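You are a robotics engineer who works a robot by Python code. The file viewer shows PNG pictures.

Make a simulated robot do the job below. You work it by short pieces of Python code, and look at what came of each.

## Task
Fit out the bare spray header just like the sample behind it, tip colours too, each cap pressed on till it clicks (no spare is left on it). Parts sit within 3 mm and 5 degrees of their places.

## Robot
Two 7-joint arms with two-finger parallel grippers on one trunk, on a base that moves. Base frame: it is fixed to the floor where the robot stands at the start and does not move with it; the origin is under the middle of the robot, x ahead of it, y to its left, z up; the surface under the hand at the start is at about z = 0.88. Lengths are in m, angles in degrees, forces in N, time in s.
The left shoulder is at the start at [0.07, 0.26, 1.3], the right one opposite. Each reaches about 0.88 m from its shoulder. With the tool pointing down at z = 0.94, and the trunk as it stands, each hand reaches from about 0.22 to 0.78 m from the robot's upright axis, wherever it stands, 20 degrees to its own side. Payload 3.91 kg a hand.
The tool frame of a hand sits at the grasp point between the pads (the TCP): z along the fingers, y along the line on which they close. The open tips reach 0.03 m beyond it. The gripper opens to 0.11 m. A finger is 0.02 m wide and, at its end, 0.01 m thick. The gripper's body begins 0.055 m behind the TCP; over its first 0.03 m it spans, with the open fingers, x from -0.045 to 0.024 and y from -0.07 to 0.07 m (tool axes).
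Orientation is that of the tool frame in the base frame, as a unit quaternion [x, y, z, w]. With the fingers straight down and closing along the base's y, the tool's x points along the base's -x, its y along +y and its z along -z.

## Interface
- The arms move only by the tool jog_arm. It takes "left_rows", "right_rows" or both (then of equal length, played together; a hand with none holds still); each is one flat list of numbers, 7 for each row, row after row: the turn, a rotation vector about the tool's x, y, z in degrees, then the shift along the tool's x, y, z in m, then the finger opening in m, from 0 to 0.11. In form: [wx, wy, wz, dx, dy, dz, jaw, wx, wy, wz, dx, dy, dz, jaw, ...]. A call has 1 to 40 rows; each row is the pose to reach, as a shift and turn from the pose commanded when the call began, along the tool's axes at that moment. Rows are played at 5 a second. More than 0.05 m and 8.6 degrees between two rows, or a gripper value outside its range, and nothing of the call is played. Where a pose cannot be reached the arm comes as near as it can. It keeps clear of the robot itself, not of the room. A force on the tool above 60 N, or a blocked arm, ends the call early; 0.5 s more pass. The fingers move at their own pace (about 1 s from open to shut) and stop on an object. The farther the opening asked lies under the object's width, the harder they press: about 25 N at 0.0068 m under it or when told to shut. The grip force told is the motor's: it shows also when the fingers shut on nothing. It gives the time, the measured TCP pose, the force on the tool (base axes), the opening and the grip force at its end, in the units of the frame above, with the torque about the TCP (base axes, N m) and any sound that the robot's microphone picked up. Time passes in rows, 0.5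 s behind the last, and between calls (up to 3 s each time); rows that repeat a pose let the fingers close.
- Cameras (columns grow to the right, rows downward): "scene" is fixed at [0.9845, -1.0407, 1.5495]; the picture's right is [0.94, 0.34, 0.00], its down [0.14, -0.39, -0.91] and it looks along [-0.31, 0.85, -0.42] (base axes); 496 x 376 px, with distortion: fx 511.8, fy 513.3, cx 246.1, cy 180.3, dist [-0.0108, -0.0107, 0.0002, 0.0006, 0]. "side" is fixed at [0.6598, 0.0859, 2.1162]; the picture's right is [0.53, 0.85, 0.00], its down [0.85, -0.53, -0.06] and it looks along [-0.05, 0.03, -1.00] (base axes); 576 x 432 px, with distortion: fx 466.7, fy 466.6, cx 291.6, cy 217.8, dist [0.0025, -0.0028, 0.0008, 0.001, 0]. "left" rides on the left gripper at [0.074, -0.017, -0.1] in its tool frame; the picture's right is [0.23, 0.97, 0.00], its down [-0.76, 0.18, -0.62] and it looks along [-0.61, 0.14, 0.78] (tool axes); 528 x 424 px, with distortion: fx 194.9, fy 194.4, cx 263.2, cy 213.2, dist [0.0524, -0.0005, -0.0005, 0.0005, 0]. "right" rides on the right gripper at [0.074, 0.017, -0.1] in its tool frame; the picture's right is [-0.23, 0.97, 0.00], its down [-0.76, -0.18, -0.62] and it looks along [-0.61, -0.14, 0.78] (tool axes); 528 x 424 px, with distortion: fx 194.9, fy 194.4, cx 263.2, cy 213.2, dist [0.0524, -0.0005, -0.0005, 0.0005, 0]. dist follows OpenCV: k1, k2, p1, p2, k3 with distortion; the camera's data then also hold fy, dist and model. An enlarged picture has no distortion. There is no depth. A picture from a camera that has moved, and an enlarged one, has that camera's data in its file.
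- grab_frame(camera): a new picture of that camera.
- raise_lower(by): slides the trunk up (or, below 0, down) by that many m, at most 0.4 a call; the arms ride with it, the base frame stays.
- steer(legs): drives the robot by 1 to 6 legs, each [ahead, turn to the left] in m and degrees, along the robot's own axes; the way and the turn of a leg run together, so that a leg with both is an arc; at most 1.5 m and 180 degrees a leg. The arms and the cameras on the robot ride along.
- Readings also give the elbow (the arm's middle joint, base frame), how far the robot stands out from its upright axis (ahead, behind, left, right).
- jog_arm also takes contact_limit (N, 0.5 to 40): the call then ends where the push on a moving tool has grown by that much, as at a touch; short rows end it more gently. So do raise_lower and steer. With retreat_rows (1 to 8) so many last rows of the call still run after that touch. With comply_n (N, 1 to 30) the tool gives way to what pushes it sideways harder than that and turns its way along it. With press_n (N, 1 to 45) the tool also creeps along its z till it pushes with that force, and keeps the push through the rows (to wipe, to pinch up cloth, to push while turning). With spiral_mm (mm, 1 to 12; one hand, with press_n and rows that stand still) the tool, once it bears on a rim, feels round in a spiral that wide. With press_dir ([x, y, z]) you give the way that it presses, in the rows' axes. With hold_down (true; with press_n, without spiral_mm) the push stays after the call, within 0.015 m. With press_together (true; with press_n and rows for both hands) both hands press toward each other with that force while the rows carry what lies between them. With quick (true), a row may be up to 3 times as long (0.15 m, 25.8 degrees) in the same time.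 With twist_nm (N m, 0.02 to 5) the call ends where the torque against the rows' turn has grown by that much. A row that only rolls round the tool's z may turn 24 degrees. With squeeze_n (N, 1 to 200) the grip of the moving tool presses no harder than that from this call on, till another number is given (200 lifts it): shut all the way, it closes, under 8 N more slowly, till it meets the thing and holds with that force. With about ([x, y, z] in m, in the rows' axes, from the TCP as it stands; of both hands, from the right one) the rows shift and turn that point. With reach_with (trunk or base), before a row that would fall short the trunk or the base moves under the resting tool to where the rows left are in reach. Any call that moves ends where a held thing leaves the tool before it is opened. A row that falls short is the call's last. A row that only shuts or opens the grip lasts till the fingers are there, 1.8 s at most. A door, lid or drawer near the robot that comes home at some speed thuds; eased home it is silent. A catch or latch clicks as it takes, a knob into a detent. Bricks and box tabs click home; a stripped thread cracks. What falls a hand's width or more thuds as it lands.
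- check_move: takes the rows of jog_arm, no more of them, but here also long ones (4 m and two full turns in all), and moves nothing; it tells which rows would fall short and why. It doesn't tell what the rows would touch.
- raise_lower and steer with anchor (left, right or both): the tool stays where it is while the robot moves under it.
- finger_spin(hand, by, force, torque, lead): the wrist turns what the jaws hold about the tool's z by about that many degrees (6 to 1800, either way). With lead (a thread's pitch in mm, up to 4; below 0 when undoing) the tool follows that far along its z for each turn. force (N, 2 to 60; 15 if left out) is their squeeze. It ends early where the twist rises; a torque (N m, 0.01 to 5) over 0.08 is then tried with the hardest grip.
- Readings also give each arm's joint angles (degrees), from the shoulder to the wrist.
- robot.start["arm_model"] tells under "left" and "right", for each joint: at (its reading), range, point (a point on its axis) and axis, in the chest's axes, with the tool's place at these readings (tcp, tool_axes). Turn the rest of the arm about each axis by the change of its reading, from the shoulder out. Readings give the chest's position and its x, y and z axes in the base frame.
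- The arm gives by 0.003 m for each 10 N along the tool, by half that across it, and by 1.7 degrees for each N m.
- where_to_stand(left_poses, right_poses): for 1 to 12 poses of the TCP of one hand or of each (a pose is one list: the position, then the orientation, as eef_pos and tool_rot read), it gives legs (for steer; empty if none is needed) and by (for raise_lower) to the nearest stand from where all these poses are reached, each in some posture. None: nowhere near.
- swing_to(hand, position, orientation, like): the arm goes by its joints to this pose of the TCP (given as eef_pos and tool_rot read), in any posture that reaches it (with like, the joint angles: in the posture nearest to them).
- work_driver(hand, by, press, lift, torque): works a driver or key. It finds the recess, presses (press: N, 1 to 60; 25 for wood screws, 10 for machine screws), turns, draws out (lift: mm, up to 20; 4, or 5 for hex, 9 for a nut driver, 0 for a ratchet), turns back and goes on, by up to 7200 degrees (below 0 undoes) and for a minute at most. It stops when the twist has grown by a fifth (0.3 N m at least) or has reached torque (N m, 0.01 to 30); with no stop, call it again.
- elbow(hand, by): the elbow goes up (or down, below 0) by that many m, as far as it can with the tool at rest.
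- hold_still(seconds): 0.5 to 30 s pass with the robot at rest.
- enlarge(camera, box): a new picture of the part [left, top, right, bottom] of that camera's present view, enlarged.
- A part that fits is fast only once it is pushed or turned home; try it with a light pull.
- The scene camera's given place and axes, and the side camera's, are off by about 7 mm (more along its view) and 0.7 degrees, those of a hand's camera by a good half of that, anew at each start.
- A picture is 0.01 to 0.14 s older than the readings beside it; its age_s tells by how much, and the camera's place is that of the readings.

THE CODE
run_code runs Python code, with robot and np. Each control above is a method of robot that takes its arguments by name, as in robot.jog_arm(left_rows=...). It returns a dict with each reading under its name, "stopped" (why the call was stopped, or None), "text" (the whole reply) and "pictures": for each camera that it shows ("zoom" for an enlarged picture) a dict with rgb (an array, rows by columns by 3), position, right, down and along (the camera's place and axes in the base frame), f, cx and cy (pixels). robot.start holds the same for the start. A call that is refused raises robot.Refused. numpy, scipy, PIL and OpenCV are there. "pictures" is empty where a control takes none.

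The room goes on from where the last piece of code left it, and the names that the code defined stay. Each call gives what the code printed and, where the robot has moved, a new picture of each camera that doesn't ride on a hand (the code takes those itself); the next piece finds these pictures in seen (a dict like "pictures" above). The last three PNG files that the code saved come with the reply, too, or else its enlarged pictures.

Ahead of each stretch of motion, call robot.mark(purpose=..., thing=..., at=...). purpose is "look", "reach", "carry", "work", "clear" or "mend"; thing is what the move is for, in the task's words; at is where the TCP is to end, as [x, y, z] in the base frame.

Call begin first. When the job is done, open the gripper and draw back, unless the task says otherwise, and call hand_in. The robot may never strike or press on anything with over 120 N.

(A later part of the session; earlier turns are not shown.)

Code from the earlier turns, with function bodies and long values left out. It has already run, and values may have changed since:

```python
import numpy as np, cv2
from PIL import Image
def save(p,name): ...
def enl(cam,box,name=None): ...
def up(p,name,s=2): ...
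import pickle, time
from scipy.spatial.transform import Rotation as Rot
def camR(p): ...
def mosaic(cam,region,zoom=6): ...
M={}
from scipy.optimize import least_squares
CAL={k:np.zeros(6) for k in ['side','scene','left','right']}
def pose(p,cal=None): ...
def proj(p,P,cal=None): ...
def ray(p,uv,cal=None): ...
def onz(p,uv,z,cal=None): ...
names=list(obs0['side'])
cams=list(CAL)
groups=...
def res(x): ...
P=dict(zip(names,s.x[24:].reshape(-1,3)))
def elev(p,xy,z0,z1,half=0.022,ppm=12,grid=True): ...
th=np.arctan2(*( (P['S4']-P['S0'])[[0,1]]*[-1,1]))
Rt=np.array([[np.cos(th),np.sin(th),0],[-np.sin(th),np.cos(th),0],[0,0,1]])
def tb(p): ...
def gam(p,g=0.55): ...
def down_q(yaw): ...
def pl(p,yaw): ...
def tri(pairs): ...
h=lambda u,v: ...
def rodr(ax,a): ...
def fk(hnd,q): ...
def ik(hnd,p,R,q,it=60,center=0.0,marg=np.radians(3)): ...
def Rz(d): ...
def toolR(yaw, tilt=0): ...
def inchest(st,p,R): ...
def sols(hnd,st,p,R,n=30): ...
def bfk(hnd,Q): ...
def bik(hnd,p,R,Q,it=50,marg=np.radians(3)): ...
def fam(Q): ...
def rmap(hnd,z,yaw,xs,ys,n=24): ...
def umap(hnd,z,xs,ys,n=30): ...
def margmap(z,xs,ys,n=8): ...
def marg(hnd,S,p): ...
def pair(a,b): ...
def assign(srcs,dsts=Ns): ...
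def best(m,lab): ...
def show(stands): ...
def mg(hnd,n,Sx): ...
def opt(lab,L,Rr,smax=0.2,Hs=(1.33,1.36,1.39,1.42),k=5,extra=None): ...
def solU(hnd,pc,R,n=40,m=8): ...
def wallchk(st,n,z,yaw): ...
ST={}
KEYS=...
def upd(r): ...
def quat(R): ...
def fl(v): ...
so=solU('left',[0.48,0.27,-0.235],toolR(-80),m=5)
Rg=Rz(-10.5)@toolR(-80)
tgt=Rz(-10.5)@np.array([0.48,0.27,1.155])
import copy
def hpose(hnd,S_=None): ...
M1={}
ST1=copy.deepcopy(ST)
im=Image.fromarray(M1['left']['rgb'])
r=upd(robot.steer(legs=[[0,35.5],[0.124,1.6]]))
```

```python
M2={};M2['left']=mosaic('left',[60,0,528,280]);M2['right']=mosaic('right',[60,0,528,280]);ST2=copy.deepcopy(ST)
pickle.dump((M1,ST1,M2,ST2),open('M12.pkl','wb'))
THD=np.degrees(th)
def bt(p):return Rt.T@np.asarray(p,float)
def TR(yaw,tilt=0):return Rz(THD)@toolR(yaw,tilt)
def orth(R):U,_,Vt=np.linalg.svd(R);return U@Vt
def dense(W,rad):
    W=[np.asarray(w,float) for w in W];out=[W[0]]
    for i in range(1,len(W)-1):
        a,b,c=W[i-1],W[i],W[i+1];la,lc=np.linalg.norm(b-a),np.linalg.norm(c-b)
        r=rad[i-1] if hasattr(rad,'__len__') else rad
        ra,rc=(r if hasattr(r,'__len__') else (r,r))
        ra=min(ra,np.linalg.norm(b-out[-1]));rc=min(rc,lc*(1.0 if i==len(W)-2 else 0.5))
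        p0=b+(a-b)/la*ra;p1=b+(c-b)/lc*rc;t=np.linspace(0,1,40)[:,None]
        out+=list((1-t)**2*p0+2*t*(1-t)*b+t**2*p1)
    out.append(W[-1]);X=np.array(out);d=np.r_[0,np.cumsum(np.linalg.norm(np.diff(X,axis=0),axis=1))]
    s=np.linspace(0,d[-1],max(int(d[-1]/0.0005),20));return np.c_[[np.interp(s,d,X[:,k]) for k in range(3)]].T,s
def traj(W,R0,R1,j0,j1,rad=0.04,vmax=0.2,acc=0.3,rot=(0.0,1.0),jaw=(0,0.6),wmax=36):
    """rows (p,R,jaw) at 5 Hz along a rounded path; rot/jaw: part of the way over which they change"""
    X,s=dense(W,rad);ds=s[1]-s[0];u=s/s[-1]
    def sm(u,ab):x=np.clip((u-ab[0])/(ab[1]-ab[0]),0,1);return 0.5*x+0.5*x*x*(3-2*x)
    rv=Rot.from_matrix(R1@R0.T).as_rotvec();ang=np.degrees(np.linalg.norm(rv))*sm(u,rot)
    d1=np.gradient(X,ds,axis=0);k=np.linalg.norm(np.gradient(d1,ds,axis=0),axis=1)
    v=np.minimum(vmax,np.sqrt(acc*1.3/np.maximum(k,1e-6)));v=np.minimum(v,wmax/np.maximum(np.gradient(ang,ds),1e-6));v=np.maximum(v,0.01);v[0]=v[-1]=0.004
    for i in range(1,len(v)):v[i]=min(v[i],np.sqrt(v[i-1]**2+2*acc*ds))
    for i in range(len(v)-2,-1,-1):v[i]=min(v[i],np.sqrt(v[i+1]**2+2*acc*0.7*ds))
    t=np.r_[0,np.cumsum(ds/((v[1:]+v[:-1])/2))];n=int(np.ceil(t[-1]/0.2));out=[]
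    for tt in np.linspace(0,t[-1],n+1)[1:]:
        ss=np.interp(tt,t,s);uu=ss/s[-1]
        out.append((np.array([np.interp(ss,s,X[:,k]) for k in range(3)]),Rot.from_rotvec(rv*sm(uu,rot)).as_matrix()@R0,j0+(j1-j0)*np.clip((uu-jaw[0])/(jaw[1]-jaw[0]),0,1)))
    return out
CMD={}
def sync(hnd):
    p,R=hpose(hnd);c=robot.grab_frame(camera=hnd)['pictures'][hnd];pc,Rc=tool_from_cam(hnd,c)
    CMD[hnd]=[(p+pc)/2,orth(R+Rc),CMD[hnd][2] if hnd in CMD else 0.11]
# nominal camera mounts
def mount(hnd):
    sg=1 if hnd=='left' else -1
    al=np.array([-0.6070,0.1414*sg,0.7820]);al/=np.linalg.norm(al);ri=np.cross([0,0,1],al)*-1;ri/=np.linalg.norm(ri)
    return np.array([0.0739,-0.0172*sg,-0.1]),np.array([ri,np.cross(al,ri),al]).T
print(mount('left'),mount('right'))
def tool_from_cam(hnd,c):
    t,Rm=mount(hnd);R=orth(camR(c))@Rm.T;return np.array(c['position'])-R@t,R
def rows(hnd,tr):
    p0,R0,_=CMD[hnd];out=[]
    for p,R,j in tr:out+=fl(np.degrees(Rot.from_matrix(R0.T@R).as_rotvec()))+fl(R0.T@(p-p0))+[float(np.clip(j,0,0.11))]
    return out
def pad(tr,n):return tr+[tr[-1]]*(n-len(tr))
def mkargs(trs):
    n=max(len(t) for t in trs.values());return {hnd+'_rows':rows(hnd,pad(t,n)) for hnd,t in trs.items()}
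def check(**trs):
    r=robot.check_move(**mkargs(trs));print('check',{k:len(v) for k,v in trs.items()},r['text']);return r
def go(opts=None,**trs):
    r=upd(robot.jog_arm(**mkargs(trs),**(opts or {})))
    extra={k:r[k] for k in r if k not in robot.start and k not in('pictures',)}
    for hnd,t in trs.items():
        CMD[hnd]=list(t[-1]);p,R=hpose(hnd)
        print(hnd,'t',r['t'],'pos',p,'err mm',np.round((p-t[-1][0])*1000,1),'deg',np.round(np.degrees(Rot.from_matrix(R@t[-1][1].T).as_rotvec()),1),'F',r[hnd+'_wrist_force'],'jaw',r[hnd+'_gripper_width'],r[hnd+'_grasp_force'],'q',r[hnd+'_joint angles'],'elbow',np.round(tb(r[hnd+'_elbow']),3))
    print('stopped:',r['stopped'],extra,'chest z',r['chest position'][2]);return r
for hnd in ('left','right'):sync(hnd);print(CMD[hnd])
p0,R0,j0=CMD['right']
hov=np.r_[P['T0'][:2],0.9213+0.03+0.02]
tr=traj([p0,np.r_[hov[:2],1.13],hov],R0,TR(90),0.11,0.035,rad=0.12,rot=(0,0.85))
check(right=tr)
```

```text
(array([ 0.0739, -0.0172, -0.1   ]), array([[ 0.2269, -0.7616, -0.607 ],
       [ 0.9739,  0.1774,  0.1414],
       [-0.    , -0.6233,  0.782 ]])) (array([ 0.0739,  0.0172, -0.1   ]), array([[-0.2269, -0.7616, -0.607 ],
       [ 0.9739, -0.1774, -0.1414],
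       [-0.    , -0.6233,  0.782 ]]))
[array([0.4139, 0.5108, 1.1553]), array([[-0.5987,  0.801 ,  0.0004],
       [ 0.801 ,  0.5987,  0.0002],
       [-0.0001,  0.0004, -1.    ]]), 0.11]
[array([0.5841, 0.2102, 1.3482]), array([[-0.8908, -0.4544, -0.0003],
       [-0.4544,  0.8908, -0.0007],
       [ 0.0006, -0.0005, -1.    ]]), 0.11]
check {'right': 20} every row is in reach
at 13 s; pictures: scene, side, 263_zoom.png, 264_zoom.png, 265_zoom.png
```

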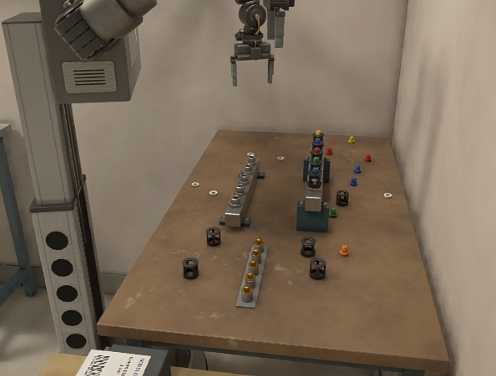

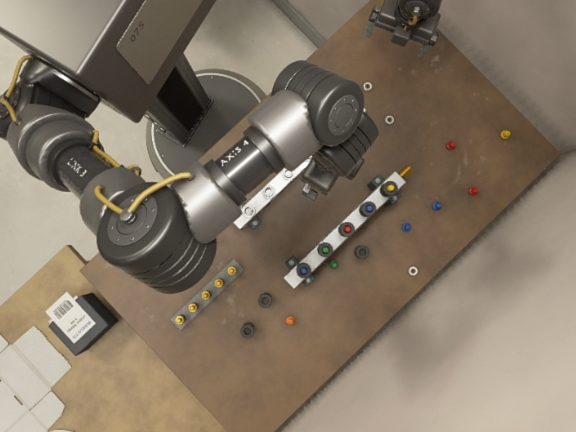

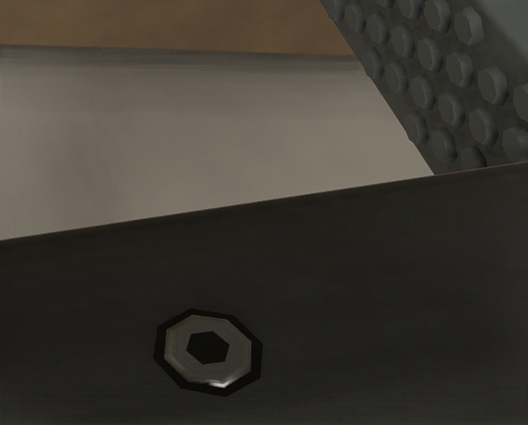

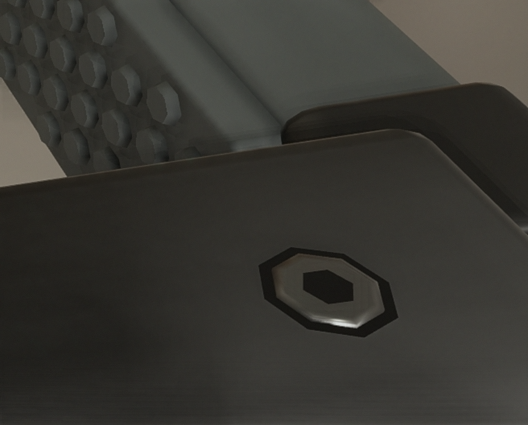

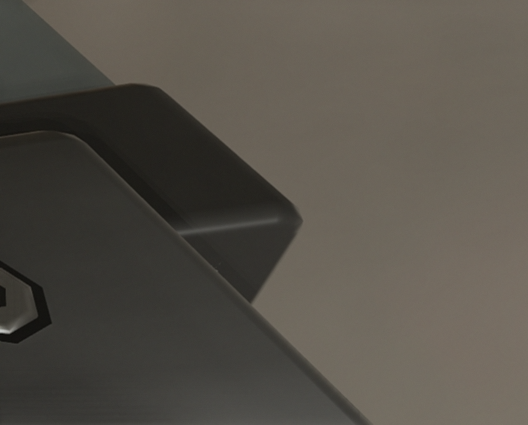

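```python
def snap(hnd,Pw,zoom=5.0):
    """enlarged picture round a point"""
    c=robot.grab_frame(camera=hnd)['pictures'][hnd];c['cam']=hnd
    o,R=pose(c);q=(np.asarray(Pw)-o)@R;x,y=q[0]/q[2],q[1]/q[2];r2=x*x+y*y;k=1+c['dist'][0]*r2+c['dist'][1]*r2*r2
    u,v=c['f']*x*k+c['cx'],c['fy']*y*k+c['cy'];H,W=c['rgb'].shape[:2];w,hh=W/zoom,H/zoom
    l=int(np.clip(u-w/2,0,W-w));t=int(np.clip(v-hh/2,0,H-hh))
    z=robot.enlarge(camera=hnd,box=[l,t,l+int(w),t+int(hh)])['pictures']['zoom'];z['cam']=hnd;z['st']=copy.deepcopy(ST);z['cmd']=copy.deepcopy(CMD.get(hnd));return z
robot.mark(purpose='reach',thing='strainer',at=fl(hov))
r=go(right=tr)
z=snap('right',P['T0']-[0,0,0.005],6);SN=[z];up(z,'a.png')
z2=snap('right',hov-[0,0,0.035],2.2);SN.append(z2);up(z2,'b.png')
print(proj(z,P['T0']),z['f'])
```

```text
right t 17.2 pos [ 0.6445 -0.0731  0.9687] err mm [-0.5  0.6 -2.6] deg [ 0.   0.  -0.1] F [-0.1, 0.2, 0.3] jaw 0.035 0.0 q [88.4, 49.5, -124.0, 112.2, -57.2, -13.5, 74.4] elbow [ 0.579 -0.395  1.365]
stopped: None {"right joints allow a turn about the tool's z of": [100.0, -250.0]} chest z 1.3891
[268.5305 233.6764] 1172.9
at 17 s; pictures: scene, side, a.png, b.png
```

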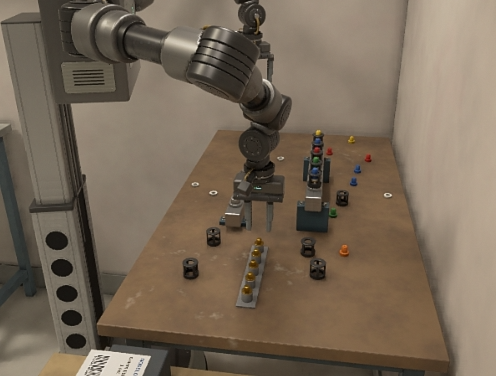

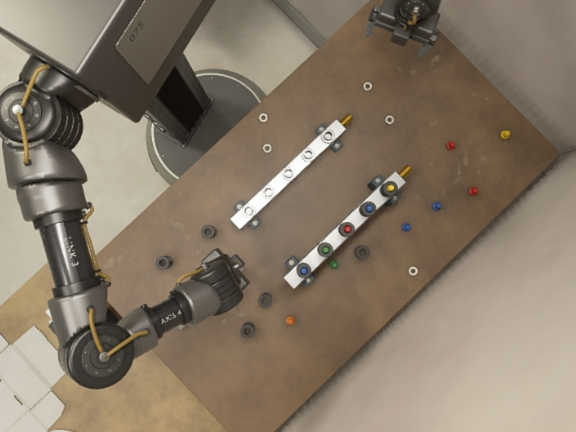

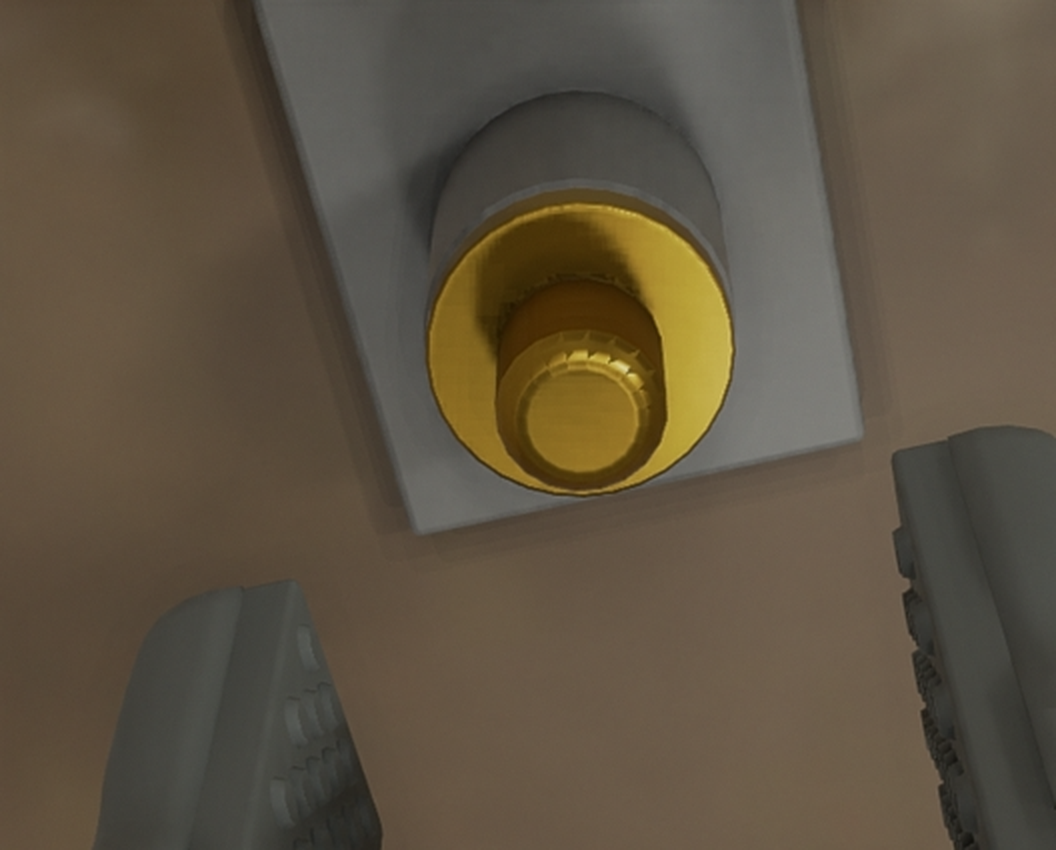

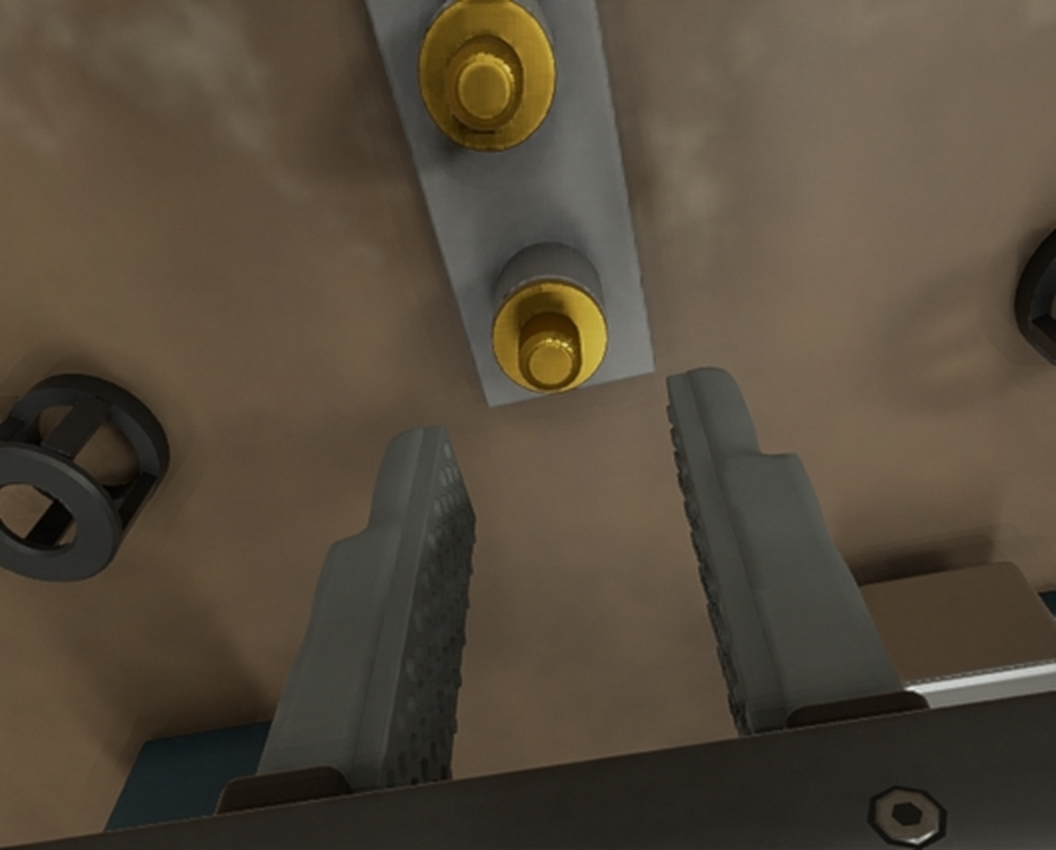

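```python
from scipy.ndimage import map_coordinates, gaussian_filter
# models in mm; origin: middle of the top. solids (r,z0,z1,bore), circles (r,z), side lines (r,z0,z1)
MOD={
'G':dict(sol=[(11,-5.5,-0.4,6.5)],cir=[(11,-0.4),(6.5,-0.4),(11,-5.5)],lin=[]),
'tip':dict(sol=[(11,-22.7,-16.3,0),(7,-16,-3.5,0),(5.6,-3.5,-1.5,0),(4.3,-1.5,0,0)],cir=[(1.05,0),(11,-16.3),(11,-22.7)],lin=[(7,-15,-4)]),
'C':dict(sol=[(17,-3,-0.7,8.5),(17,-34,-26,12.7)],cir=[(17,-0.7),(8.5,-0.7),(17,-34)],lin=[]),
'T':dict(sol=[(5.8,-11,-2,0),(4.5,-2,0,0),(11,-14,-11.2,0)],cir=[(11,-11.2),(11,-14),(3.8,0),(5.8,-2)],lin=[(5.8,-10,-2.5)]),
'N':dict(sol=[(12.2,-13.3,-1,7.6),(17.2,-21,-13.6,0)],cir=[(12.2,-1),(7.6,-1.3),(17.2,-13.6)],lin=[]),
}
def kind(n):return 'tip' if n in('Y','R1','R2','B1','B2','Gn','O') or n[0]=='S' else n[0]
def inside(m,Q,sh=0.15):
    r=np.hypot(Q[...,0],Q[...,1]);z=Q[...,2];o=np.zeros(r.shape,bool)
    for (R_,z0,z1,b) in m['sol']:o|=(r<R_-sh)&(z>z0+sh)&(z<z1-sh)&((r>b+sh)|(b==0))
    return o
def finger_hit(pic,Xw):
    """points (world) hidden by the fingers or the gripper's body"""
    if pic['cam'] not in('left','right'):return np.zeros(len(Xw),bool)
    hnd=pic['cam'];p,R=tool_from_cam(hnd,pic);o,_=pose(pic);w=pic['st'][hnd+'_gripper_width']
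    a=(Xw-p)@R;b=(o-p)@R;t=np.linspace(0.002,0.8,260)[None,:,None];Q=a[:,None]+(b-a)[:,None]*t
    y=np.abs(Q[...,1])-w/2;m=0.0008
    f=(np.abs(Q[...,0])<0.01+m)&(y>-m)&(y<np.where(Q[...,2]>0.008,0.011,0.016)+m)&(Q[...,2]<0.03+m)&(Q[...,2]>-0.06)
    bd=(Q[...,0]<0.026)&(Q[...,0]>-0.045)&(np.abs(Q[...,1])<0.07)&(Q[...,2]<-0.054)&(Q[...,2]>-0.09)
    return (f|bd).any(1)
def model_pts(m,pic,C,A=np.eye(3),occ=(),n=72):
    o,_=pose(pic);ol=(o-C)@A*1000;X=[];Tn=[];gid=[];an=np.arange(n)*2*np.pi/n
    for g,(r,z) in enumerate(m['cir']):
        a=an[::2] if r<3 else an
        X.append(np.c_[r*np.cos(a),r*np.sin(a),np.full(len(a),z)]);Tn.append(np.c_[-np.sin(a),np.cos(a),0*a]);gid+=[g]*len(a)
    b=np.arctan2(ol[1],ol[0]);d=np.hypot(ol[0],ol[1])
    for g,(r,z0,z1) in enumerate(m['lin']):
        if d<r*3:continue
        for sg in(1,-1):
            a=b+sg*np.arccos(r/d);zz=np.linspace(z0,z1,10);X.append(np.c_[np.full(10,r*np.cos(a)),np.full(10,r*np.sin(a)),zz]);Tn.append(np.tile([0,0,1.],(10,1)));gid+=[len(m['cir'])+g]*10
    X=np.vstack(X);Tn=np.vstack(Tn);gid=np.array(gid);D=ol-X;D/=np.linalg.norm(D,axis=1,keepdims=True)
    Q=X[:,None]+D[:,None]*np.arange(0.2,60,0.3)[None,:,None];vis=~inside(m,Q).any(1)
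    Xw=C+X@A.T/1000
    for (m2,C2,A2) in occ:
        Dw=D@A.T;Q=((Xw-C2)@A2*1000)[:,None]+(Dw@A2)[:,None]*np.arange(0.3,120,0.5)[None,:,None];vis&=~inside(m2,Q,-0.6 if np.linalg.norm(C2-C)>0.02 else 0.1).any(1)
    if 'st' in pic:vis&=~finger_hit(pic,Xw)
    uv=proj(pic,Xw);H,W=pic['rgb'].shape[:2];vis&=(uv[:,0]>6)&(uv[:,0]<W-7)&(uv[:,1]>6)&(uv[:,1]<H-7)
    return X[vis],Tn[vis],gid[vis]
def grad(pic):
    if 'g' not in pic:
        I=np.sqrt(pic['rgb'].astype(np.float32)+4)*8;I=cv2.GaussianBlur(I,(0,0),0.8)
        pic['g']=(cv2.Sobel(I,cv2.CV_32F,1,0,ksize=1)/2,cv2.Sobel(I,cv2.CV_32F,0,1,ksize=1)/2)
    return pic['g']
def gn(pic,uv,nr):
    gx,gy=grad(pic);sh=uv.shape[:-1];u=uv[...,0].astype(np.float32).reshape(sh[0],-1);v=uv[...,1].astype(np.float32).reshape(sh[0],-1)
    a=cv2.remap(gx,u,v,cv2.INTER_LINEAR).reshape(*sh,3);b=cv2.remap(gy,u,v,cv2.INTER_LINEAR).reshape(*sh,3)
    return np.linalg.norm(a*nr[...,0:1]+b*nr[...,1:2],axis=-1)
def normals(pic,Xw,Tw):
    uv=proj(pic,Xw);t=proj(pic,Xw+Tw*1e-4)-uv;t/=np.linalg.norm(t,axis=1,keepdims=True);return uv,np.c_[t[:,1],-t[:,0]]
def edges(pic,uv,nr,half=3.0):
    s=np.arange(-half,half+.01,0.25);g=gn(pic,uv[:,None]+nr[:,None]*s[None,:,None],nr[:,None])
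    sc=g*np.exp(-0.5*(s/half*1.2)**2);pk=np.zeros_like(g,bool);pk[:,1:-1]=(g[:,1:-1]>=g[:,:-2])&(g[:,1:-1]>=g[:,2:]);sc=np.where(pk,sc,0)
    i=sc.argmax(1);k=np.arange(len(i));w=np.where(np.abs(s[None]-s[i][:,None])<=1.01,g**3,0);off=(w*s).sum(1)/np.maximum(w.sum(1),1e-9)
    return uv+nr*off[:,None],np.where(sc[k,i]>0,g[k,i],0)
def fit(pic,m,C,A=None,search=0.004,occ=(),free='xy',half=2.5):
    A=np.eye(3) if A is None else A.copy();C=np.array(C,float)
    X,Tn,gid=model_pts(m,pic,C,A,occ)
    if len(X)<25:return None
    if search:
        uv,nr=normals(pic,C+X@A.T/1000,Tn@A.T);px=np.linalg.norm(pose(pic)[0]-C)/pic['f'];stp=max(px*1.0,search/30)
        g=np.arange(-search,search+1e-9,stp);G=np.array([[a,b,0] for a in g for b in g])
        U=proj(pic,(C+X@A.T/1000)[None]+G[:,None]);sc=np.minimum(gn(pic,U,nr[None]),6).mean(1);C=C+G[sc.argmax()]
    for it in range(4):
        X,Tn,gid=model_pts(m,pic,C,A,occ)
        if len(X)<25:return None
        uv,nr=normals(pic,C+X@A.T/1000,Tn@A.T);E,w=edges(pic,uv,nr,half);w=np.sqrt(np.minimum(w,8)/8)*(w>1.0)
        def mk(x):
            c=C+np.r_[x[:2],x[2] if 'z' in free else 0]/1000;a=Rot.from_rotvec(np.radians([x[3],x[4],0])).as_matrix()@A if 't' in free else A;return c,a
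        def f(x):
            c,a=mk(x);return np.r_[((proj(pic,c+X@a.T/1000)-E)*nr).sum(1)*w,x*1e-3]
        s=least_squares(f,np.zeros(5),loss='cauchy',f_scale=0.7);C,A=mk(s.x)
    e=((proj(pic,C+X@A.T/1000)-E)*nr).sum(1);good=(w>0)&(np.abs(e)<1.2)
    return dict(C=C,A=A,q=good.mean(),n=len(X),X=X,E=E,nr=nr,w=w,gid=gid,e=e,pic=pic)
def overlay(fs,size=None,sc=None,out=360):
    fs=[f for f in (fs if isinstance(fs,list) else [fs]) if f];pic=fs[0]['pic'];U=[proj(pic,f['C']+f['X']@f['A'].T/1000) for f in fs];al=np.vstack(U)
    c=(al.min(0)+al.max(0))/2;hs=(al.max(0)-al.min(0)).max()*0.62+4;s=out/(2*hs)
    im=cv2.warpAffine((255*(pic['rgb']/255.)**0.75).astype(np.uint8),np.array([[s,0,out/2-s*c[0]],[0,s,out/2-s*c[1]]]),(out,out),flags=cv2.INTER_CUBIC)
    for u,col in zip(U,[(255,0,255),(0,255,255),(0,255,0),(255,0,0)]):
        for q in (u-c)*s+out/2:cv2.circle(im,(int(q[0]*16),int(q[1]*16)),16,col,-1,cv2.LINE_AA,4)
    return im
def sheet(ims,name='a.png',cols=4):
    ims=list(ims);cols=min(cols,len(ims));ims+=[np.zeros_like(ims[0])]*(-len(ims)%cols)
    Image.fromarray(np.vstack([np.hstack(ims[i:i+cols]) for i in range(0,len(ims),cols)])).save(name)
for d,S_ in((M,robot.start),(M1,ST1),(M2,ST2)):
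    for k in('left','right'):d[k]['st']={a:S_[a] for a in KEYS}
M3={'right':mosaic('right',[60,0,528,270])};M3['right']['st']=copy.deepcopy(ST)
fs=[fit(z,MOD['T'],P['T0'],search=0.006),fit(M1['left'],MOD['N'],P['N2']),fit(M1['left'],MOD['G'],P['G1']),fit(M3['right'],MOD['C'],P['C0'],search=0.008),fit(M2['right'],MOD['tip'],P['B1']),fit(M['scene'],MOD['T'],P['T0']),fit(M['scene'],MOD['N'],P['N0']),fit(M['scene'],MOD['tip'],P['O'])]
for f in fs:
    if f:print(f['C'],f['q'],f['n'])
sheet([overlay(f,out=300) for f in fs if f])
```

```text
[ 0.642  -0.0768  0.9214] 0.7692307692307693 273
[0.5131 0.1781 0.9548] 0.8425925925925926 216
[0.4198 0.1699 0.8898] 0.9668508287292817 181
[ 0.5266 -0.076   0.9192] 0.7777777777777778 180
[0.7869 0.4726 0.9077] 0.9602649006622517 151
[ 0.6445 -0.0722  0.9214] 0.8271604938271605 243
[0.5392 0.0458 0.955 ] 0.9239130434782609 184
[ 0.8353 -0.0142  0.9077] 1.0 152
at 17 s; pictures: a.png
```

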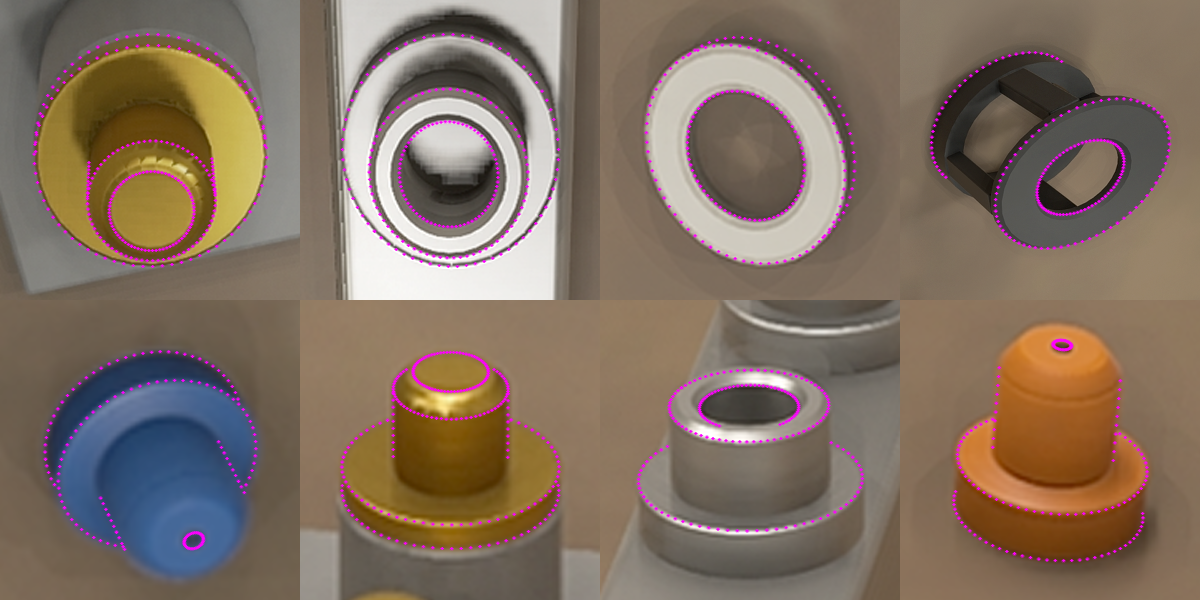

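```python
def setpose(pic,p,R):
    t,Rm=mount(pic['cam']);pic['position']=p+R@t;Rc=R@Rm;pic['right'],pic['down'],pic['along']=Rc.T
def fuse(pic):
    if 'raw' in pic:return pic
    hnd=pic['cam'];pc,Rc=tool_from_cam(hnd,pic);p,R=hpose(hnd,pic['st']);Rf=orth(R+2*Rc);t,_=mount(hnd)
    pic['raw']=((p+np.array(pic['position'])-Rf@t)/2,Rf);setpose(pic,*pic['raw']);return pic
PICS=[M['side'],M['scene']]+[fuse(x) for x in (M['left'],M['right'],M1['left'],M1['right'],M2['left'],M2['right'],M3['right'])]
objs=[n for n in names if n[0]!='b']
def collect(pic,search,ns=None):
    out={};o,R=pose(pic)
    for n in ns or objs:
        if ((P[n]-o)@R)[2]<0.05:continue
        occ=[(MOD['C'],P[n]-[0,0,0.0115],np.eye(3))] if n[0]=='S' else []
        m=MOD[kind(n)] if n[0]!='S' else dict(sol=MOD['tip']['sol'],cir=[(1.05,0)],lin=[(7,-10,-4)])
        f=fit(pic,m,P[n],search=search,occ=occ)
        if f and f['q']>(0.68 if n[0]!='S' else 0.8) and f['n']>(110 if n[0]!='S' else 45):out[n]=f
    return out
FING=[('right',M['right'],0.1099,[(1,1,(1056,879)),(-1,1,(1050,1025)),(1,-1,(147,1071)),(-1,-1,(210,1187))]),('left',M['left'],0.11,[(1,-1,(1039,855)),(-1,-1,(1041,992)),(1,1,(1906,1037)),(-1,1,(1847,1148))]),('right',z,0.035,[(1,-1,h(293,580)),(1,1,h(892,453))])]
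def cam_ray_pts(pic,c,dp):
    """pose of a picture with mount offset c and tool correction dp"""
    if 'raw' not in pic:return pose(pic,c)
    p,R=pic['raw'];p=p+dp[:3];R=Rot.from_rotvec(dp[3:]).as_matrix()@R;t,Rm=mount(pic['cam']);Rc=R@Rm
    return p+R@t+Rc@c[:3],Rc@Rot.from_rotvec(c[3:]).as_matrix()
def pj(pic,o,R,X):q=(X-o)@R;return np.stack([pic['f']*q[...,0]/q[...,2]+pic['cx'],pic['f']*q[...,1]/q[...,2]+pic['cy']],-1)
FG=np.array([0.01,0.03,0.0005])
def BA(OBS,dims=True,verbose=True):
    global FG
    on=sorted({n for ob in OBS for n in ob});npic=len(PICS);dk=[(k,i) for k in MOD for i in range(len(MOD[k]['cir']))]
    x0=np.r_[np.concatenate([CAL[c] for c in cams]),np.concatenate([pc.get('dp',np.zeros(6)) for pc in PICS]),np.concatenate([P[n] for n in on]),np.zeros(2*len(dk)),FG]
    pre=[]
    for ob in OBS:
        L=[]
        for n,f in ob.items():
            k=kind(n);g=f['gid'];nc=len(MOD[k]['cir']);di=np.array([dk.index((k,i)) if (i<nc and n[0]!='S') else len(dk) for i in g]);rd=f['X']*[1,1,0];rd/=np.linalg.norm(rd,axis=1,keepdims=True)
            L.append((np.full(len(g),on.index(n)),f['X']/1000,rd,di,f['E'],f['nr'],f['w']*np.sqrt(12/len(g))/0.5))
        pre.append([np.concatenate(a) for a in zip(*L)] if L else None)
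    def un(x):return x[:24].reshape(4,6),x[24:24+6*npic].reshape(-1,6),x[24+6*npic:24+6*npic+3*len(on)].reshape(-1,3),x[-3-2*len(dk):-3].reshape(-1,2),x[-3:]
    def f(x):
        cal,dp,PP,dd,fg=un(x);dd1=np.vstack([dd,[0,0]]);r=[]
        for pic,d,pr_ in zip(PICS,dp,pre):
            r+=[d[:3]/0.0005,d[3:]/0.0008]
            if pr_ is None:continue
            idx,X,rd,di,E,nr,w=pr_;o,R=cam_ray_pts(pic,cal[cams.index(pic['cam'])],d)
            e=((pj(pic,o,R,PP[idx]+X+rd*dd1[di,:1]+dd1[di,1:]*[0,0,1])-E)*nr).sum(1);r.append(np.sign(e)*np.sqrt(0.8*np.log1p(e*e/0.8))*w)
        for hnd,pic,w,L in FING:
            t,Rm=mount(hnd);c=cal[cams.index(hnd)];o=t+Rm@c[:3];R=Rm@Rot.from_rotvec(c[3:]).as_matrix()
            for sx,sy,uv in L:r.append((pj(pic,o,R,np.array([sx*fg[0],sy*(w/2+fg[2]),fg[1]]))-uv)/1.5)
        r.append((fg-[0.01,0.03,0.0005])/[0.0007,0.0005,0.001])
        for i in range(4):s=(0.005,0.007) if i<2 else (0.003,0.005);r+=[cal[i,:3]/s[0],cal[i,3:]/s[1]]
        for g in groups:
            zz=PP[[on.index(n) for n in g if n in on],2];r.append((zz-zz.mean())/0.0001)
        r.append((dd/([0.0005,0.0005] if dims else [1e-6,1e-6])).ravel());r.append(((PP-[P[n] for n in on])/0.02).ravel())
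        return np.concatenate(r)
    s=least_squares(f,x0,x_scale=0.001,max_nfev=15);cal,dp,PP,dd,FG=un(s.x)
    for i,c in enumerate(cams):CAL[c]=cal[i].copy()
    for pic,d in zip(PICS,dp):
        if 'raw' in pic:pic['dp']=d.copy();setpose(pic,pic['raw'][0]+d[:3],Rot.from_rotvec(d[3:]).as_matrix()@pic['raw'][1])
    for n,p in zip(on,PP):P[n]=p.copy()
    for (k,i),d in zip(dk,dd):MOD[k]['cir'][i]=tuple(np.round(np.array(MOD[k]['cir'][i])+d*1000,2))
    if verbose:
        print('cost',s.cost,'FG',FG)
        for c in cams:print(c,np.round(CAL[c][:3]*1000,2),np.round(np.degrees(CAL[c][3:]),2))
        print(np.round(dp[2:,:3]*1000,1).tolist())
t0=time.time()
OBS=[collect(pic,0.004 if i<4 else 0.007) for i,pic in enumerate(PICS)]
for pic,ob in zip(PICS,OBS):print(pic['cam'],' '.join('%s(%.0f)'%(n,np.linalg.norm(f['C']-P[n])*1000) for n,f in ob.items()))
print(time.time()-t0)
```

```text
side N0(1) N2(0) N3(0) N4(1) G0(0) G1(0) G2(0) G3(1) G4(0) Y(0) R1(0) R2(0) B1(0) B2(0) Gn(0) O(0) S0(0) S1(0) S2(0) S3(0) S4(0) C0(1) C1(1) C2(0) C3(1) C4(1) T0(1) T1(1) T2(1) T3(1) T4(1)
scene N0(3) N1(2) N2(3) N3(3) N4(3) G0(1) G1(1) G2(2) G3(2) G4(2) Y(1) R1(1) R2(2) B1(1) B2(1) Gn(0) O(0) S0(0) S1(1) S2(0) S3(0) S4(1) C0(1) C1(1) C2(1) C3(1) C4(2) T0(2) T1(1) T2(1) T3(1) T4(1)
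left N0(1) N1(1) N2(1) N3(1) N4(0) G1(0) G2(1) G3(1) R1(1) R2(1) B1(1) S0(0) C2(2)
right N0(0) N1(1) N2(1) N3(1) G1(1) B1(1) O(1) S0(1) S2(1) S3(1) C0(1) C1(1) C2(1) C3(1) T0(2) T1(2) T2(2) T3(2) T4(2)
left N0(2) N1(2) N2(2) N3(2) G0(2) G1(2) S0(2) S1(1) S2(1) C0(3) C3(3) T0(4) T1(4)
right N0(2) N1(2) N2(2) G4(2) B2(2) S0(2) S1(2) S2(2) C1(3) C2(3) C3(2) T0(3) T1(3) T2(3) T3(3) T4(3)
left N3(2) N4(2) G2(3) G3(2) Y(2) R1(2) R2(1)
right N0(1) N2(1) N3(1) N4(2) G2(2) G3(2) G4(2) R1(2) R2(2) B1(2) B2(2) O(1) S0(1) S1(1) S2(1) S3(1) S4(2) C0(1) C2(1) C3(1) T0(1) T1(1) T2(1) T3(2)
right T0(5)
21.67951202392578
at 17 s; pictures: none, as the robot has not moved
```

```python
for it in range(3):
    t0=time.time()
    BA(OBS,dims=True)
    OBS=[collect(pic,0.002) for pic in PICS]
    print([len(ob) for ob in OBS],[round(float(np.median([np.linalg.norm(f['C']-P[n])*1000 for n,f in ob.items()])),2) for ob in OBS],time.time()-t0)
for k in MOD:print(k,[tuple(float(v) for v in c) for c in MOD[k]['cir']])
print({n:np.round(tb(P[n])*1000,1).tolist() for n in objs})
```

```text
cost 874.3135695954538 FG [0.0096 0.0299 0.0007]
side [ 1.71  0.56 -2.15] [-0.38  0.29 -0.32]
scene [-2.32  6.89 -7.45] [-0.02 -0.69  0.22]
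left [ 0.7  -0.19 -3.76] [0.11 0.1  0.13]
right [-4.04 -0.62  2.87] [ 0.07 -0.28 -0.06]
[[-0.9, -1.1, 1.0], [0.2, 0.5, -0.0], [-0.3, -0.2, 0.4], [0.1, 0.7, 0.3], [1.1, -0.7, -0.5], [0.1, 0.7, -1.2], [-0.3, 0.3, 0.1]]
[31, 32, 13, 19, 13, 17, 7, 25, 3] [0.07, 0.1, 0.05, 0.05, 0.06, 0.07, 0.04, 0.04, 0.86] 41.86330461502075
cost 846.0186058839133 FG [0.0096 0.03   0.0008]
side [ 1.73  0.48 -2.39] [-0.38  0.29 -0.33]
scene [-2.33  7.2  -7.98] [-0.02 -0.69  0.21]
left [ 0.7  -0.21 -3.86] [0.11 0.1  0.13]
right [-4.03 -0.6   2.56] [ 0.07 -0.28 -0.07]
[[-0.9, -0.9, 0.8], [0.3, 0.5, -0.3], [-0.4, -0.1, 0.2], [0.2, 0.6, 0.2], [1.1, -0.6, -0.6], [0.1, 0.9, -1.5], [-0.3, -0.3, 1.2]]
[30, 32, 13, 19, 13, 17, 7, 25, 6] [0.07, 0.09, 0.05, 0.06, 0.04, 0.07, 0.04, 0.04, 0.06] 67.57250475883484
cost 833.8229532067184 FG [0.0096 0.03   0.0008]
side [ 1.81  0.54 -2.37] [-0.38  0.29 -0.33]
scene [-2.34  7.23 -7.91] [-0.01 -0.68  0.21]
left [ 0.7  -0.22 -3.84] [0.11 0.1  0.13]
right [-4.02 -0.62  2.59] [ 0.06 -0.29 -0.07]
[[-0.9, -0.9, 0.8], [0.3, 0.5, -0.3], [-0.4, -0.1, 0.2], [0.2, 0.6, 0.2], [1.1, -0.6, -0.6], [0.1, 0.9, -1.4], [-0.4, -0.3, 1.1]]
[30, 32, 13, 19, 13, 17, 7, 25, 5] [0.06, 0.1, 0.05, 0.06, 0.04, 0.06, 0.04, 0.04, 0.02] 59.39439606666565
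G [(11.15, -0.69), (6.61, -0.68), (11.07, -4.95)]
tip [(1.1, -0.23), (11.09, -16.11), (10.95, -22.69)]
C [(17.44, -0.66), (8.43, -0.63), (17.34, -34.11)]
T [(11.04, -11.39), (10.81, -14.15), (4.03, 0.03), (5.89, -1.71)]
N [(12.29, -1.15), (7.74, -1.06), (17.25, -13.7)]
{'N0': [537.2, -68.4, 952.4], 'N1': [537.1, 1.4, 952.4], 'N2': [537.0, 71.2, 952.4], 'N3': [537.0, 140.9, 952.5], 'N4': [536.9, 210.8, 952.5], 'G0': [376.2, 130.8, 886.7], 'G1': [443.6, 81.7, 886.6], 'G2': [505.9, 392.8, 886.7], 'G3': [612.2, 372.4, 886.7], 'G4': [944.5, 137.1, 886.7], 'Y': [853.3, 568.4, 903.9], 'R1': [775.0, 442.4, 903.9], 'R2': [903.0, 400.1, 903.9], 'B1': [864.7, 302.0, 903.9], 'B2': [849.7, 204.4, 903.9], 'Gn': [789.5, -2.9, 903.9], 'O': [816.3, -185.7, 903.9], 'S0': [736.6, -68.2, 1044.6], 'S1': [736.5, 1.5, 1044.6], 'S2': [736.5, 71.3, 1044.6], 'S3': [736.5, 141.1, 1044.6], 'S4': [736.4, 210.9, 1044.6], 'C0': [502.0, -181.5, 916.1], 'C1': [480.7, -319.9, 916.1], 'C2': [731.5, -195.5, 916.2], 'C3': [756.6, -280.9, 916.2], 'C4': [813.6, 71.8, 916.2], 'T0': [617.0, -205.9, 918.7], 'T1': [617.1, -251.7, 918.7], 'T2': [617.1, -297.6, 918.7], 'T3': [617.2, -343.5, 918.6], 'T4': [617.2, -389.4, 918.6]}
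at 17 s; pictures: none, as the robot has not moved
```

```python
import inspect
EXTRA=[]
_BA=BA
def BA(OBS,dims=True,verbose=True,nfev=6):
    global FG
    on=sorted({n for ob in OBS for n in ob});npic=len(PICS);dk=[(k,i) for k in MOD for i in range(len(MOD[k]['cir']))]
    x0=np.r_[np.concatenate([CAL[c] for c in cams]),np.concatenate([pc.get('dp',np.zeros(6)) for pc in PICS]),np.concatenate([P[n] for n in on]),np.zeros(2*len(dk)),FG]
    pre=[]
    for ob in OBS:
        L=[]
        for n,f in ob.items():
            k=kind(n);g=f['gid'][::2];nc=len(MOD[k]['cir']);di=np.array([dk.index((k,i)) if (i<nc and n[0]!='S') else len(dk) for i in g]);rd=f['X'][::2]*[1,1,0];rd/=np.linalg.norm(rd,axis=1,keepdims=True)
            L.append((np.full(len(g),on.index(n)),f['X'][::2]/1000,rd,di,f['E'][::2],f['nr'][::2],f['w'][::2]*np.sqrt(12/len(g))/0.5))
        pre.append([np.concatenate(a) for a in zip(*L)] if L else None)
    def un(x):return x[:24].reshape(4,6),x[24:24+6*npic].reshape(-1,6),x[24+6*npic:24+6*npic+3*len(on)].reshape(-1,3),x[-3-2*len(dk):-3].reshape(-1,2),x[-3:]
    def f(x,w0=None):
        cal,dp,PP,dd,fg=un(x);dd1=np.vstack([dd,[0,0]]);r=[];ws=[];D=dict(zip(on,PP))
        for k,(pic,d,pr_) in enumerate(zip(PICS,dp,pre)):
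            r+=[d[:3]/0.0006,d[3:]/0.0008]
            if pr_ is None:ws.append(None);continue
            idx,X,rd,di,E,nr,w=pr_;o,R=cam_ray_pts(pic,cal[cams.index(pic['cam'])],d)
            e=((pj(pic,o,R,PP[idx]+X+rd*dd1[di,:1]+dd1[di,1:]*[0,0,1])-E)*nr).sum(1);ws.append(w/np.sqrt(1+e*e/0.8));r.append(e*(ws[-1] if w0 is None else w0[k]))
        for hnd,pic,w,L in FING:
            t,Rm=mount(hnd);c=cal[cams.index(hnd)];o=t+Rm@c[:3];R=Rm@Rot.from_rotvec(c[3:]).as_matrix()
            for sx,sy,uv in L:r.append((pj(pic,o,R,np.array([sx*fg[0],sy*(w/2+fg[2]),fg[1]]))-uv)/1.5)
        r.append((fg-[0.01,0.03,0.0005])/[0.0007,0.0005,0.001])
        for i in range(4):s=(0.005,0.007) if i<2 else (0.003,0.005);r+=[cal[i,:3]/s[0],cal[i,3:]/s[1]]
        for g in groups:
            zz=PP[[on.index(n) for n in g if n in on],2];r.append((zz-zz.mean())/0.0001)
        r.append([(np.linalg.norm(D[a]-D[b])-L_)/0.0003 for a,b,L_ in(('N0','N4',0.28),('S0','S4',0.28))])
        r.append((dd/([0.0005,0.0005] if dims else [1e-6,1e-6])).ravel());r.append(((PP-[P[n] for n in on])/0.02).ravel())
        return np.concatenate(r),ws
    x=x0.copy()
    for it in range(nfev):
        r0,w0=f(x)
        if it%3==0:J=np.array([(f(x+1e-6*np.eye(len(x))[i],w0)[0]-r0)/1e-6 for i in range(len(x))]).T;Hh=J.T@J
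        x=x-np.linalg.solve(Hh,J.T@r0)
    cal,dp,PP,dd,FG=un(x)
    for i,c in enumerate(cams):CAL[c]=cal[i].copy()
    for pic,d in zip(PICS,dp):
        if 'raw' in pic:pic['dp']=d.copy();setpose(pic,pic['raw'][0]+d[:3],Rot.from_rotvec(d[3:]).as_matrix()@pic['raw'][1])
    for n,p in zip(on,PP):P[n]=p.copy()
    for (k,i),d in zip(dk,dd):MOD[k]['cir'][i]=tuple(float(v) for v in np.round(np.array(MOD[k]['cir'][i])+d*1000,2))
    if verbose:
        print('cost',(r0**2).sum()/2,'FG',FG)
        for c in cams:print(c,np.round(CAL[c][:3]*1000,2),np.round(np.degrees(CAL[c][3:]),2))
        print(np.round(dp[2:,:3]*1000,1).tolist())
t0=time.time();BA(OBS,nfev=9);print(time.time()-t0)
print({n:np.round(tb(P[n])*1000,1).tolist() for n in ['N0','N4','G0','Y','C0','T0','T4','S0']},MOD['T'],MOD['N'])
pt,Rtl=tool_from_cam('right',M3['right']);setpose(z,pt,Rtl)
for fr in('xy','xyz'):
    f=fit(z,MOD['T'],P['T0'],search=0.001,free=fr);print(f['q'],(f['C']-pt)@Rtl,f['C'])
print((P['T0']-pt)@Rtl,'tool',pt,'cmd',CMD['right'][0])
sheet([overlay(f,out=400)])
```

```text
cost 568.640251975881 FG [0.0096 0.03   0.0009]
side [ 1.82  0.38 -3.39] [-0.39  0.29 -0.33]
scene [-2.33  7.43 -9.44] [-0.01 -0.68  0.21]
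left [ 0.72 -0.22 -4.01] [0.11 0.1  0.13]
right [-4.03 -0.6   2.36] [ 0.06 -0.29 -0.07]
[[-1.0, -0.7, 0.8], [0.3, 0.3, -0.2], [-0.4, -0.1, 0.2], [0.2, 0.3, 0.3], [1.0, -0.3, -0.6], [0.2, 1.1, -1.3], [-0.3, -0.5, 0.9]]
5.7070441246032715
{'N0': [537.2, -68.5, 952.2], 'N4': [536.9, 211.0, 952.3], 'G0': [376.1, 130.8, 886.3], 'Y': [853.7, 568.9, 903.6], 'C0': [502.0, -181.7, 915.9], 'T0': [617.1, -206.2, 918.4], 'T4': [617.3, -389.9, 918.4], 'S0': [736.8, -68.3, 1044.5]} {'sol': [(5.8, -11, -2, 0), (4.5, -2, 0, 0), (11, -14, -11.2, 0)], 'cir': [(11.06, -11.33), (10.72, -14.24), (4.11, 0.02), (5.9, -1.67)], 'lin': [(5.8, -10, -2.5)]} {'sol': [(12.2, -13.3, -1, 7.6), (17.2, -21, -13.6, 0)], 'cir': [(12.3, -1.14), (7.75, -1.05), (17.26, -13.71)], 'lin': []}
0.6772908366533864 [ 0.0059 -0.0011  0.0519] [ 0.646  -0.0781  0.9184]
0.6573705179282868 [ 0.0059 -0.0011  0.0519] [ 0.646  -0.0781  0.9184]
[ 0.0058 -0.001   0.0519] tool [ 0.6438 -0.0726  0.9703] cmd [ 0.645  -0.0737  0.9713]
at 17 s; pictures: a.png
```

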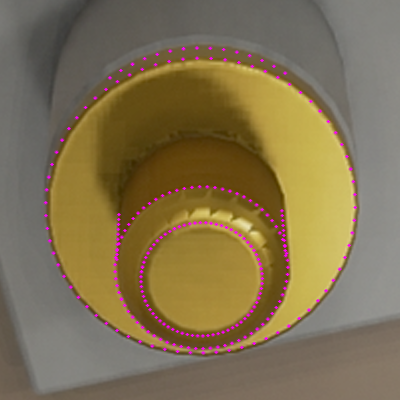

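```python
UP=np.array([0,0,1.])
def pick_tr(hnd,Cw,dz,jopen,jshut,via,R1,rad=0.04,rot=(0.15,0.95)):
    """down to the part, shut, and on along via"""
    p0,R0,j0=CMD[hnd];g=Cw+UP*dz
    a=traj([p0,g+UP*0.012,g],R0,R0,j0,jopen,rad=0.012,vmax=0.08,acc=0.25)
    b=traj([g]+[np.asarray(v(g) if callable(v) else v) for v in via],R0,R1,jshut,jshut,rad=rad,rot=rot)
    return a+[(g,R0,jshut)]+b
CMD['right'][0]=pt.copy()
Cw=f['C'].copy()
hovN=np.r_[P['N4'][:2],1.022]
tr=pick_tr('right',Cw,0.020,0.03,0.005,[lambda g:np.r_[g[:2],1.045],np.r_[hovN[:2],1.05],hovN],TR(90),rad=[(0.075,0.08),(0.04,0.025)])
print(np.round([tb(t[0]) for t in tr],3).tolist())
check(right=tr)
```

```text
[[0.616, -0.202, 0.965], [0.617, -0.205, 0.952], [0.617, -0.206, 0.942], [0.617, -0.206, 0.938], [0.617, -0.206, 0.938], [0.617, -0.206, 0.945], [0.617, -0.206, 0.963], [0.617, -0.205, 0.987], [0.616, -0.2, 1.008], [0.614, -0.19, 1.023], [0.611, -0.175, 1.035], [0.608, -0.157, 1.042], [0.603, -0.133, 1.046], [0.597, -0.103, 1.046], [0.59, -0.065, 1.047], [0.583, -0.026, 1.047], [0.575, 0.012, 1.048], [0.568, 0.051, 1.048], [0.56, 0.09, 1.049], [0.553, 0.129, 1.049], [0.546, 0.164, 1.049], [0.541, 0.19, 1.048], [0.538, 0.207, 1.039], [0.537, 0.211, 1.027], [0.537, 0.211, 1.022]]
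check {'right': 25} every row is in reach
at 17 s; pictures: scene, side
```

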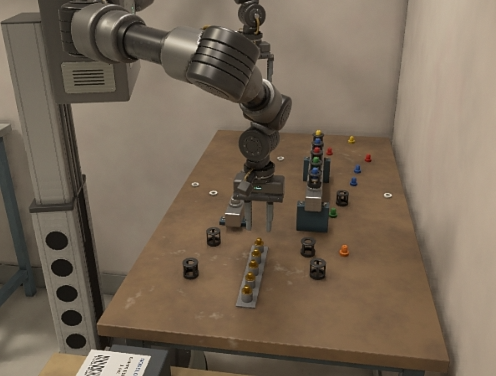

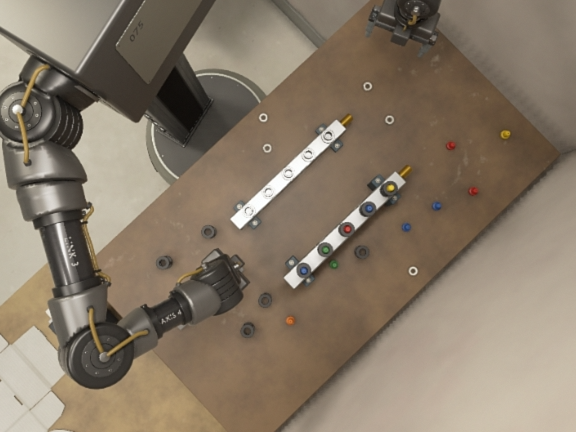

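```python
def pick_tr(hnd,Cw,dz,jopen,jshut,via,R1,rad=0.04,rot=(0.15,0.95),vmax=0.2):
    p0,R0,j0=CMD[hnd];g=Cw+UP*dz
    a=traj([p0,g+UP*min(0.012,(p0[2]-g[2])*0.55),g],R0,R0,j0,jopen,rad=0.012,vmax=0.06,acc=0.12)
    b=traj([g]+[np.asarray(v(g) if callable(v) else v) for v in via],R0,R1,jshut,jshut,rad=rad,rot=rot,vmax=vmax)
    return a+[(g,R0,jshut)],b
a,b=pick_tr('right',Cw,0.020,0.03,0.005,[lambda g:np.r_[g[:2],1.045],np.r_[hovN[:2],1.05],hovN],TR(90),rad=[(0.075,0.08),(0.04,0.025)])
robot.mark(purpose='carry',thing='strainer',at=fl(hovN))
r=go(right=a+b)
z=fuse(snap('right',hovN-[0,0,0.055],4.0));up(z,'a.png')
def fsnap(cam,Pw,zoom=6):return snap(cam,Pw,zoom)
zs=snap('scene',hovN-[0,0,0.045],8);up(zs,'b.png',1)
```

```text
right t 24.1 pos [0.4841 0.3134 1.0204] err mm [ 0.5 -1.1 -1.6] deg [-0. -0.  0.] F [0.4, 0.1, -0.6] jaw 0.0108 17.8 q [90.7, -12.0, -113.5, 83.7, -66.5, 3.2, 111.6] elbow [ 0.577 -0.003  1.378]
stopped: None {"right joints allow a turn about the tool's z of": [60.0, -300.0]} chest z 1.3862
at 24 s; pictures: scene, side, a.png, b.png
```

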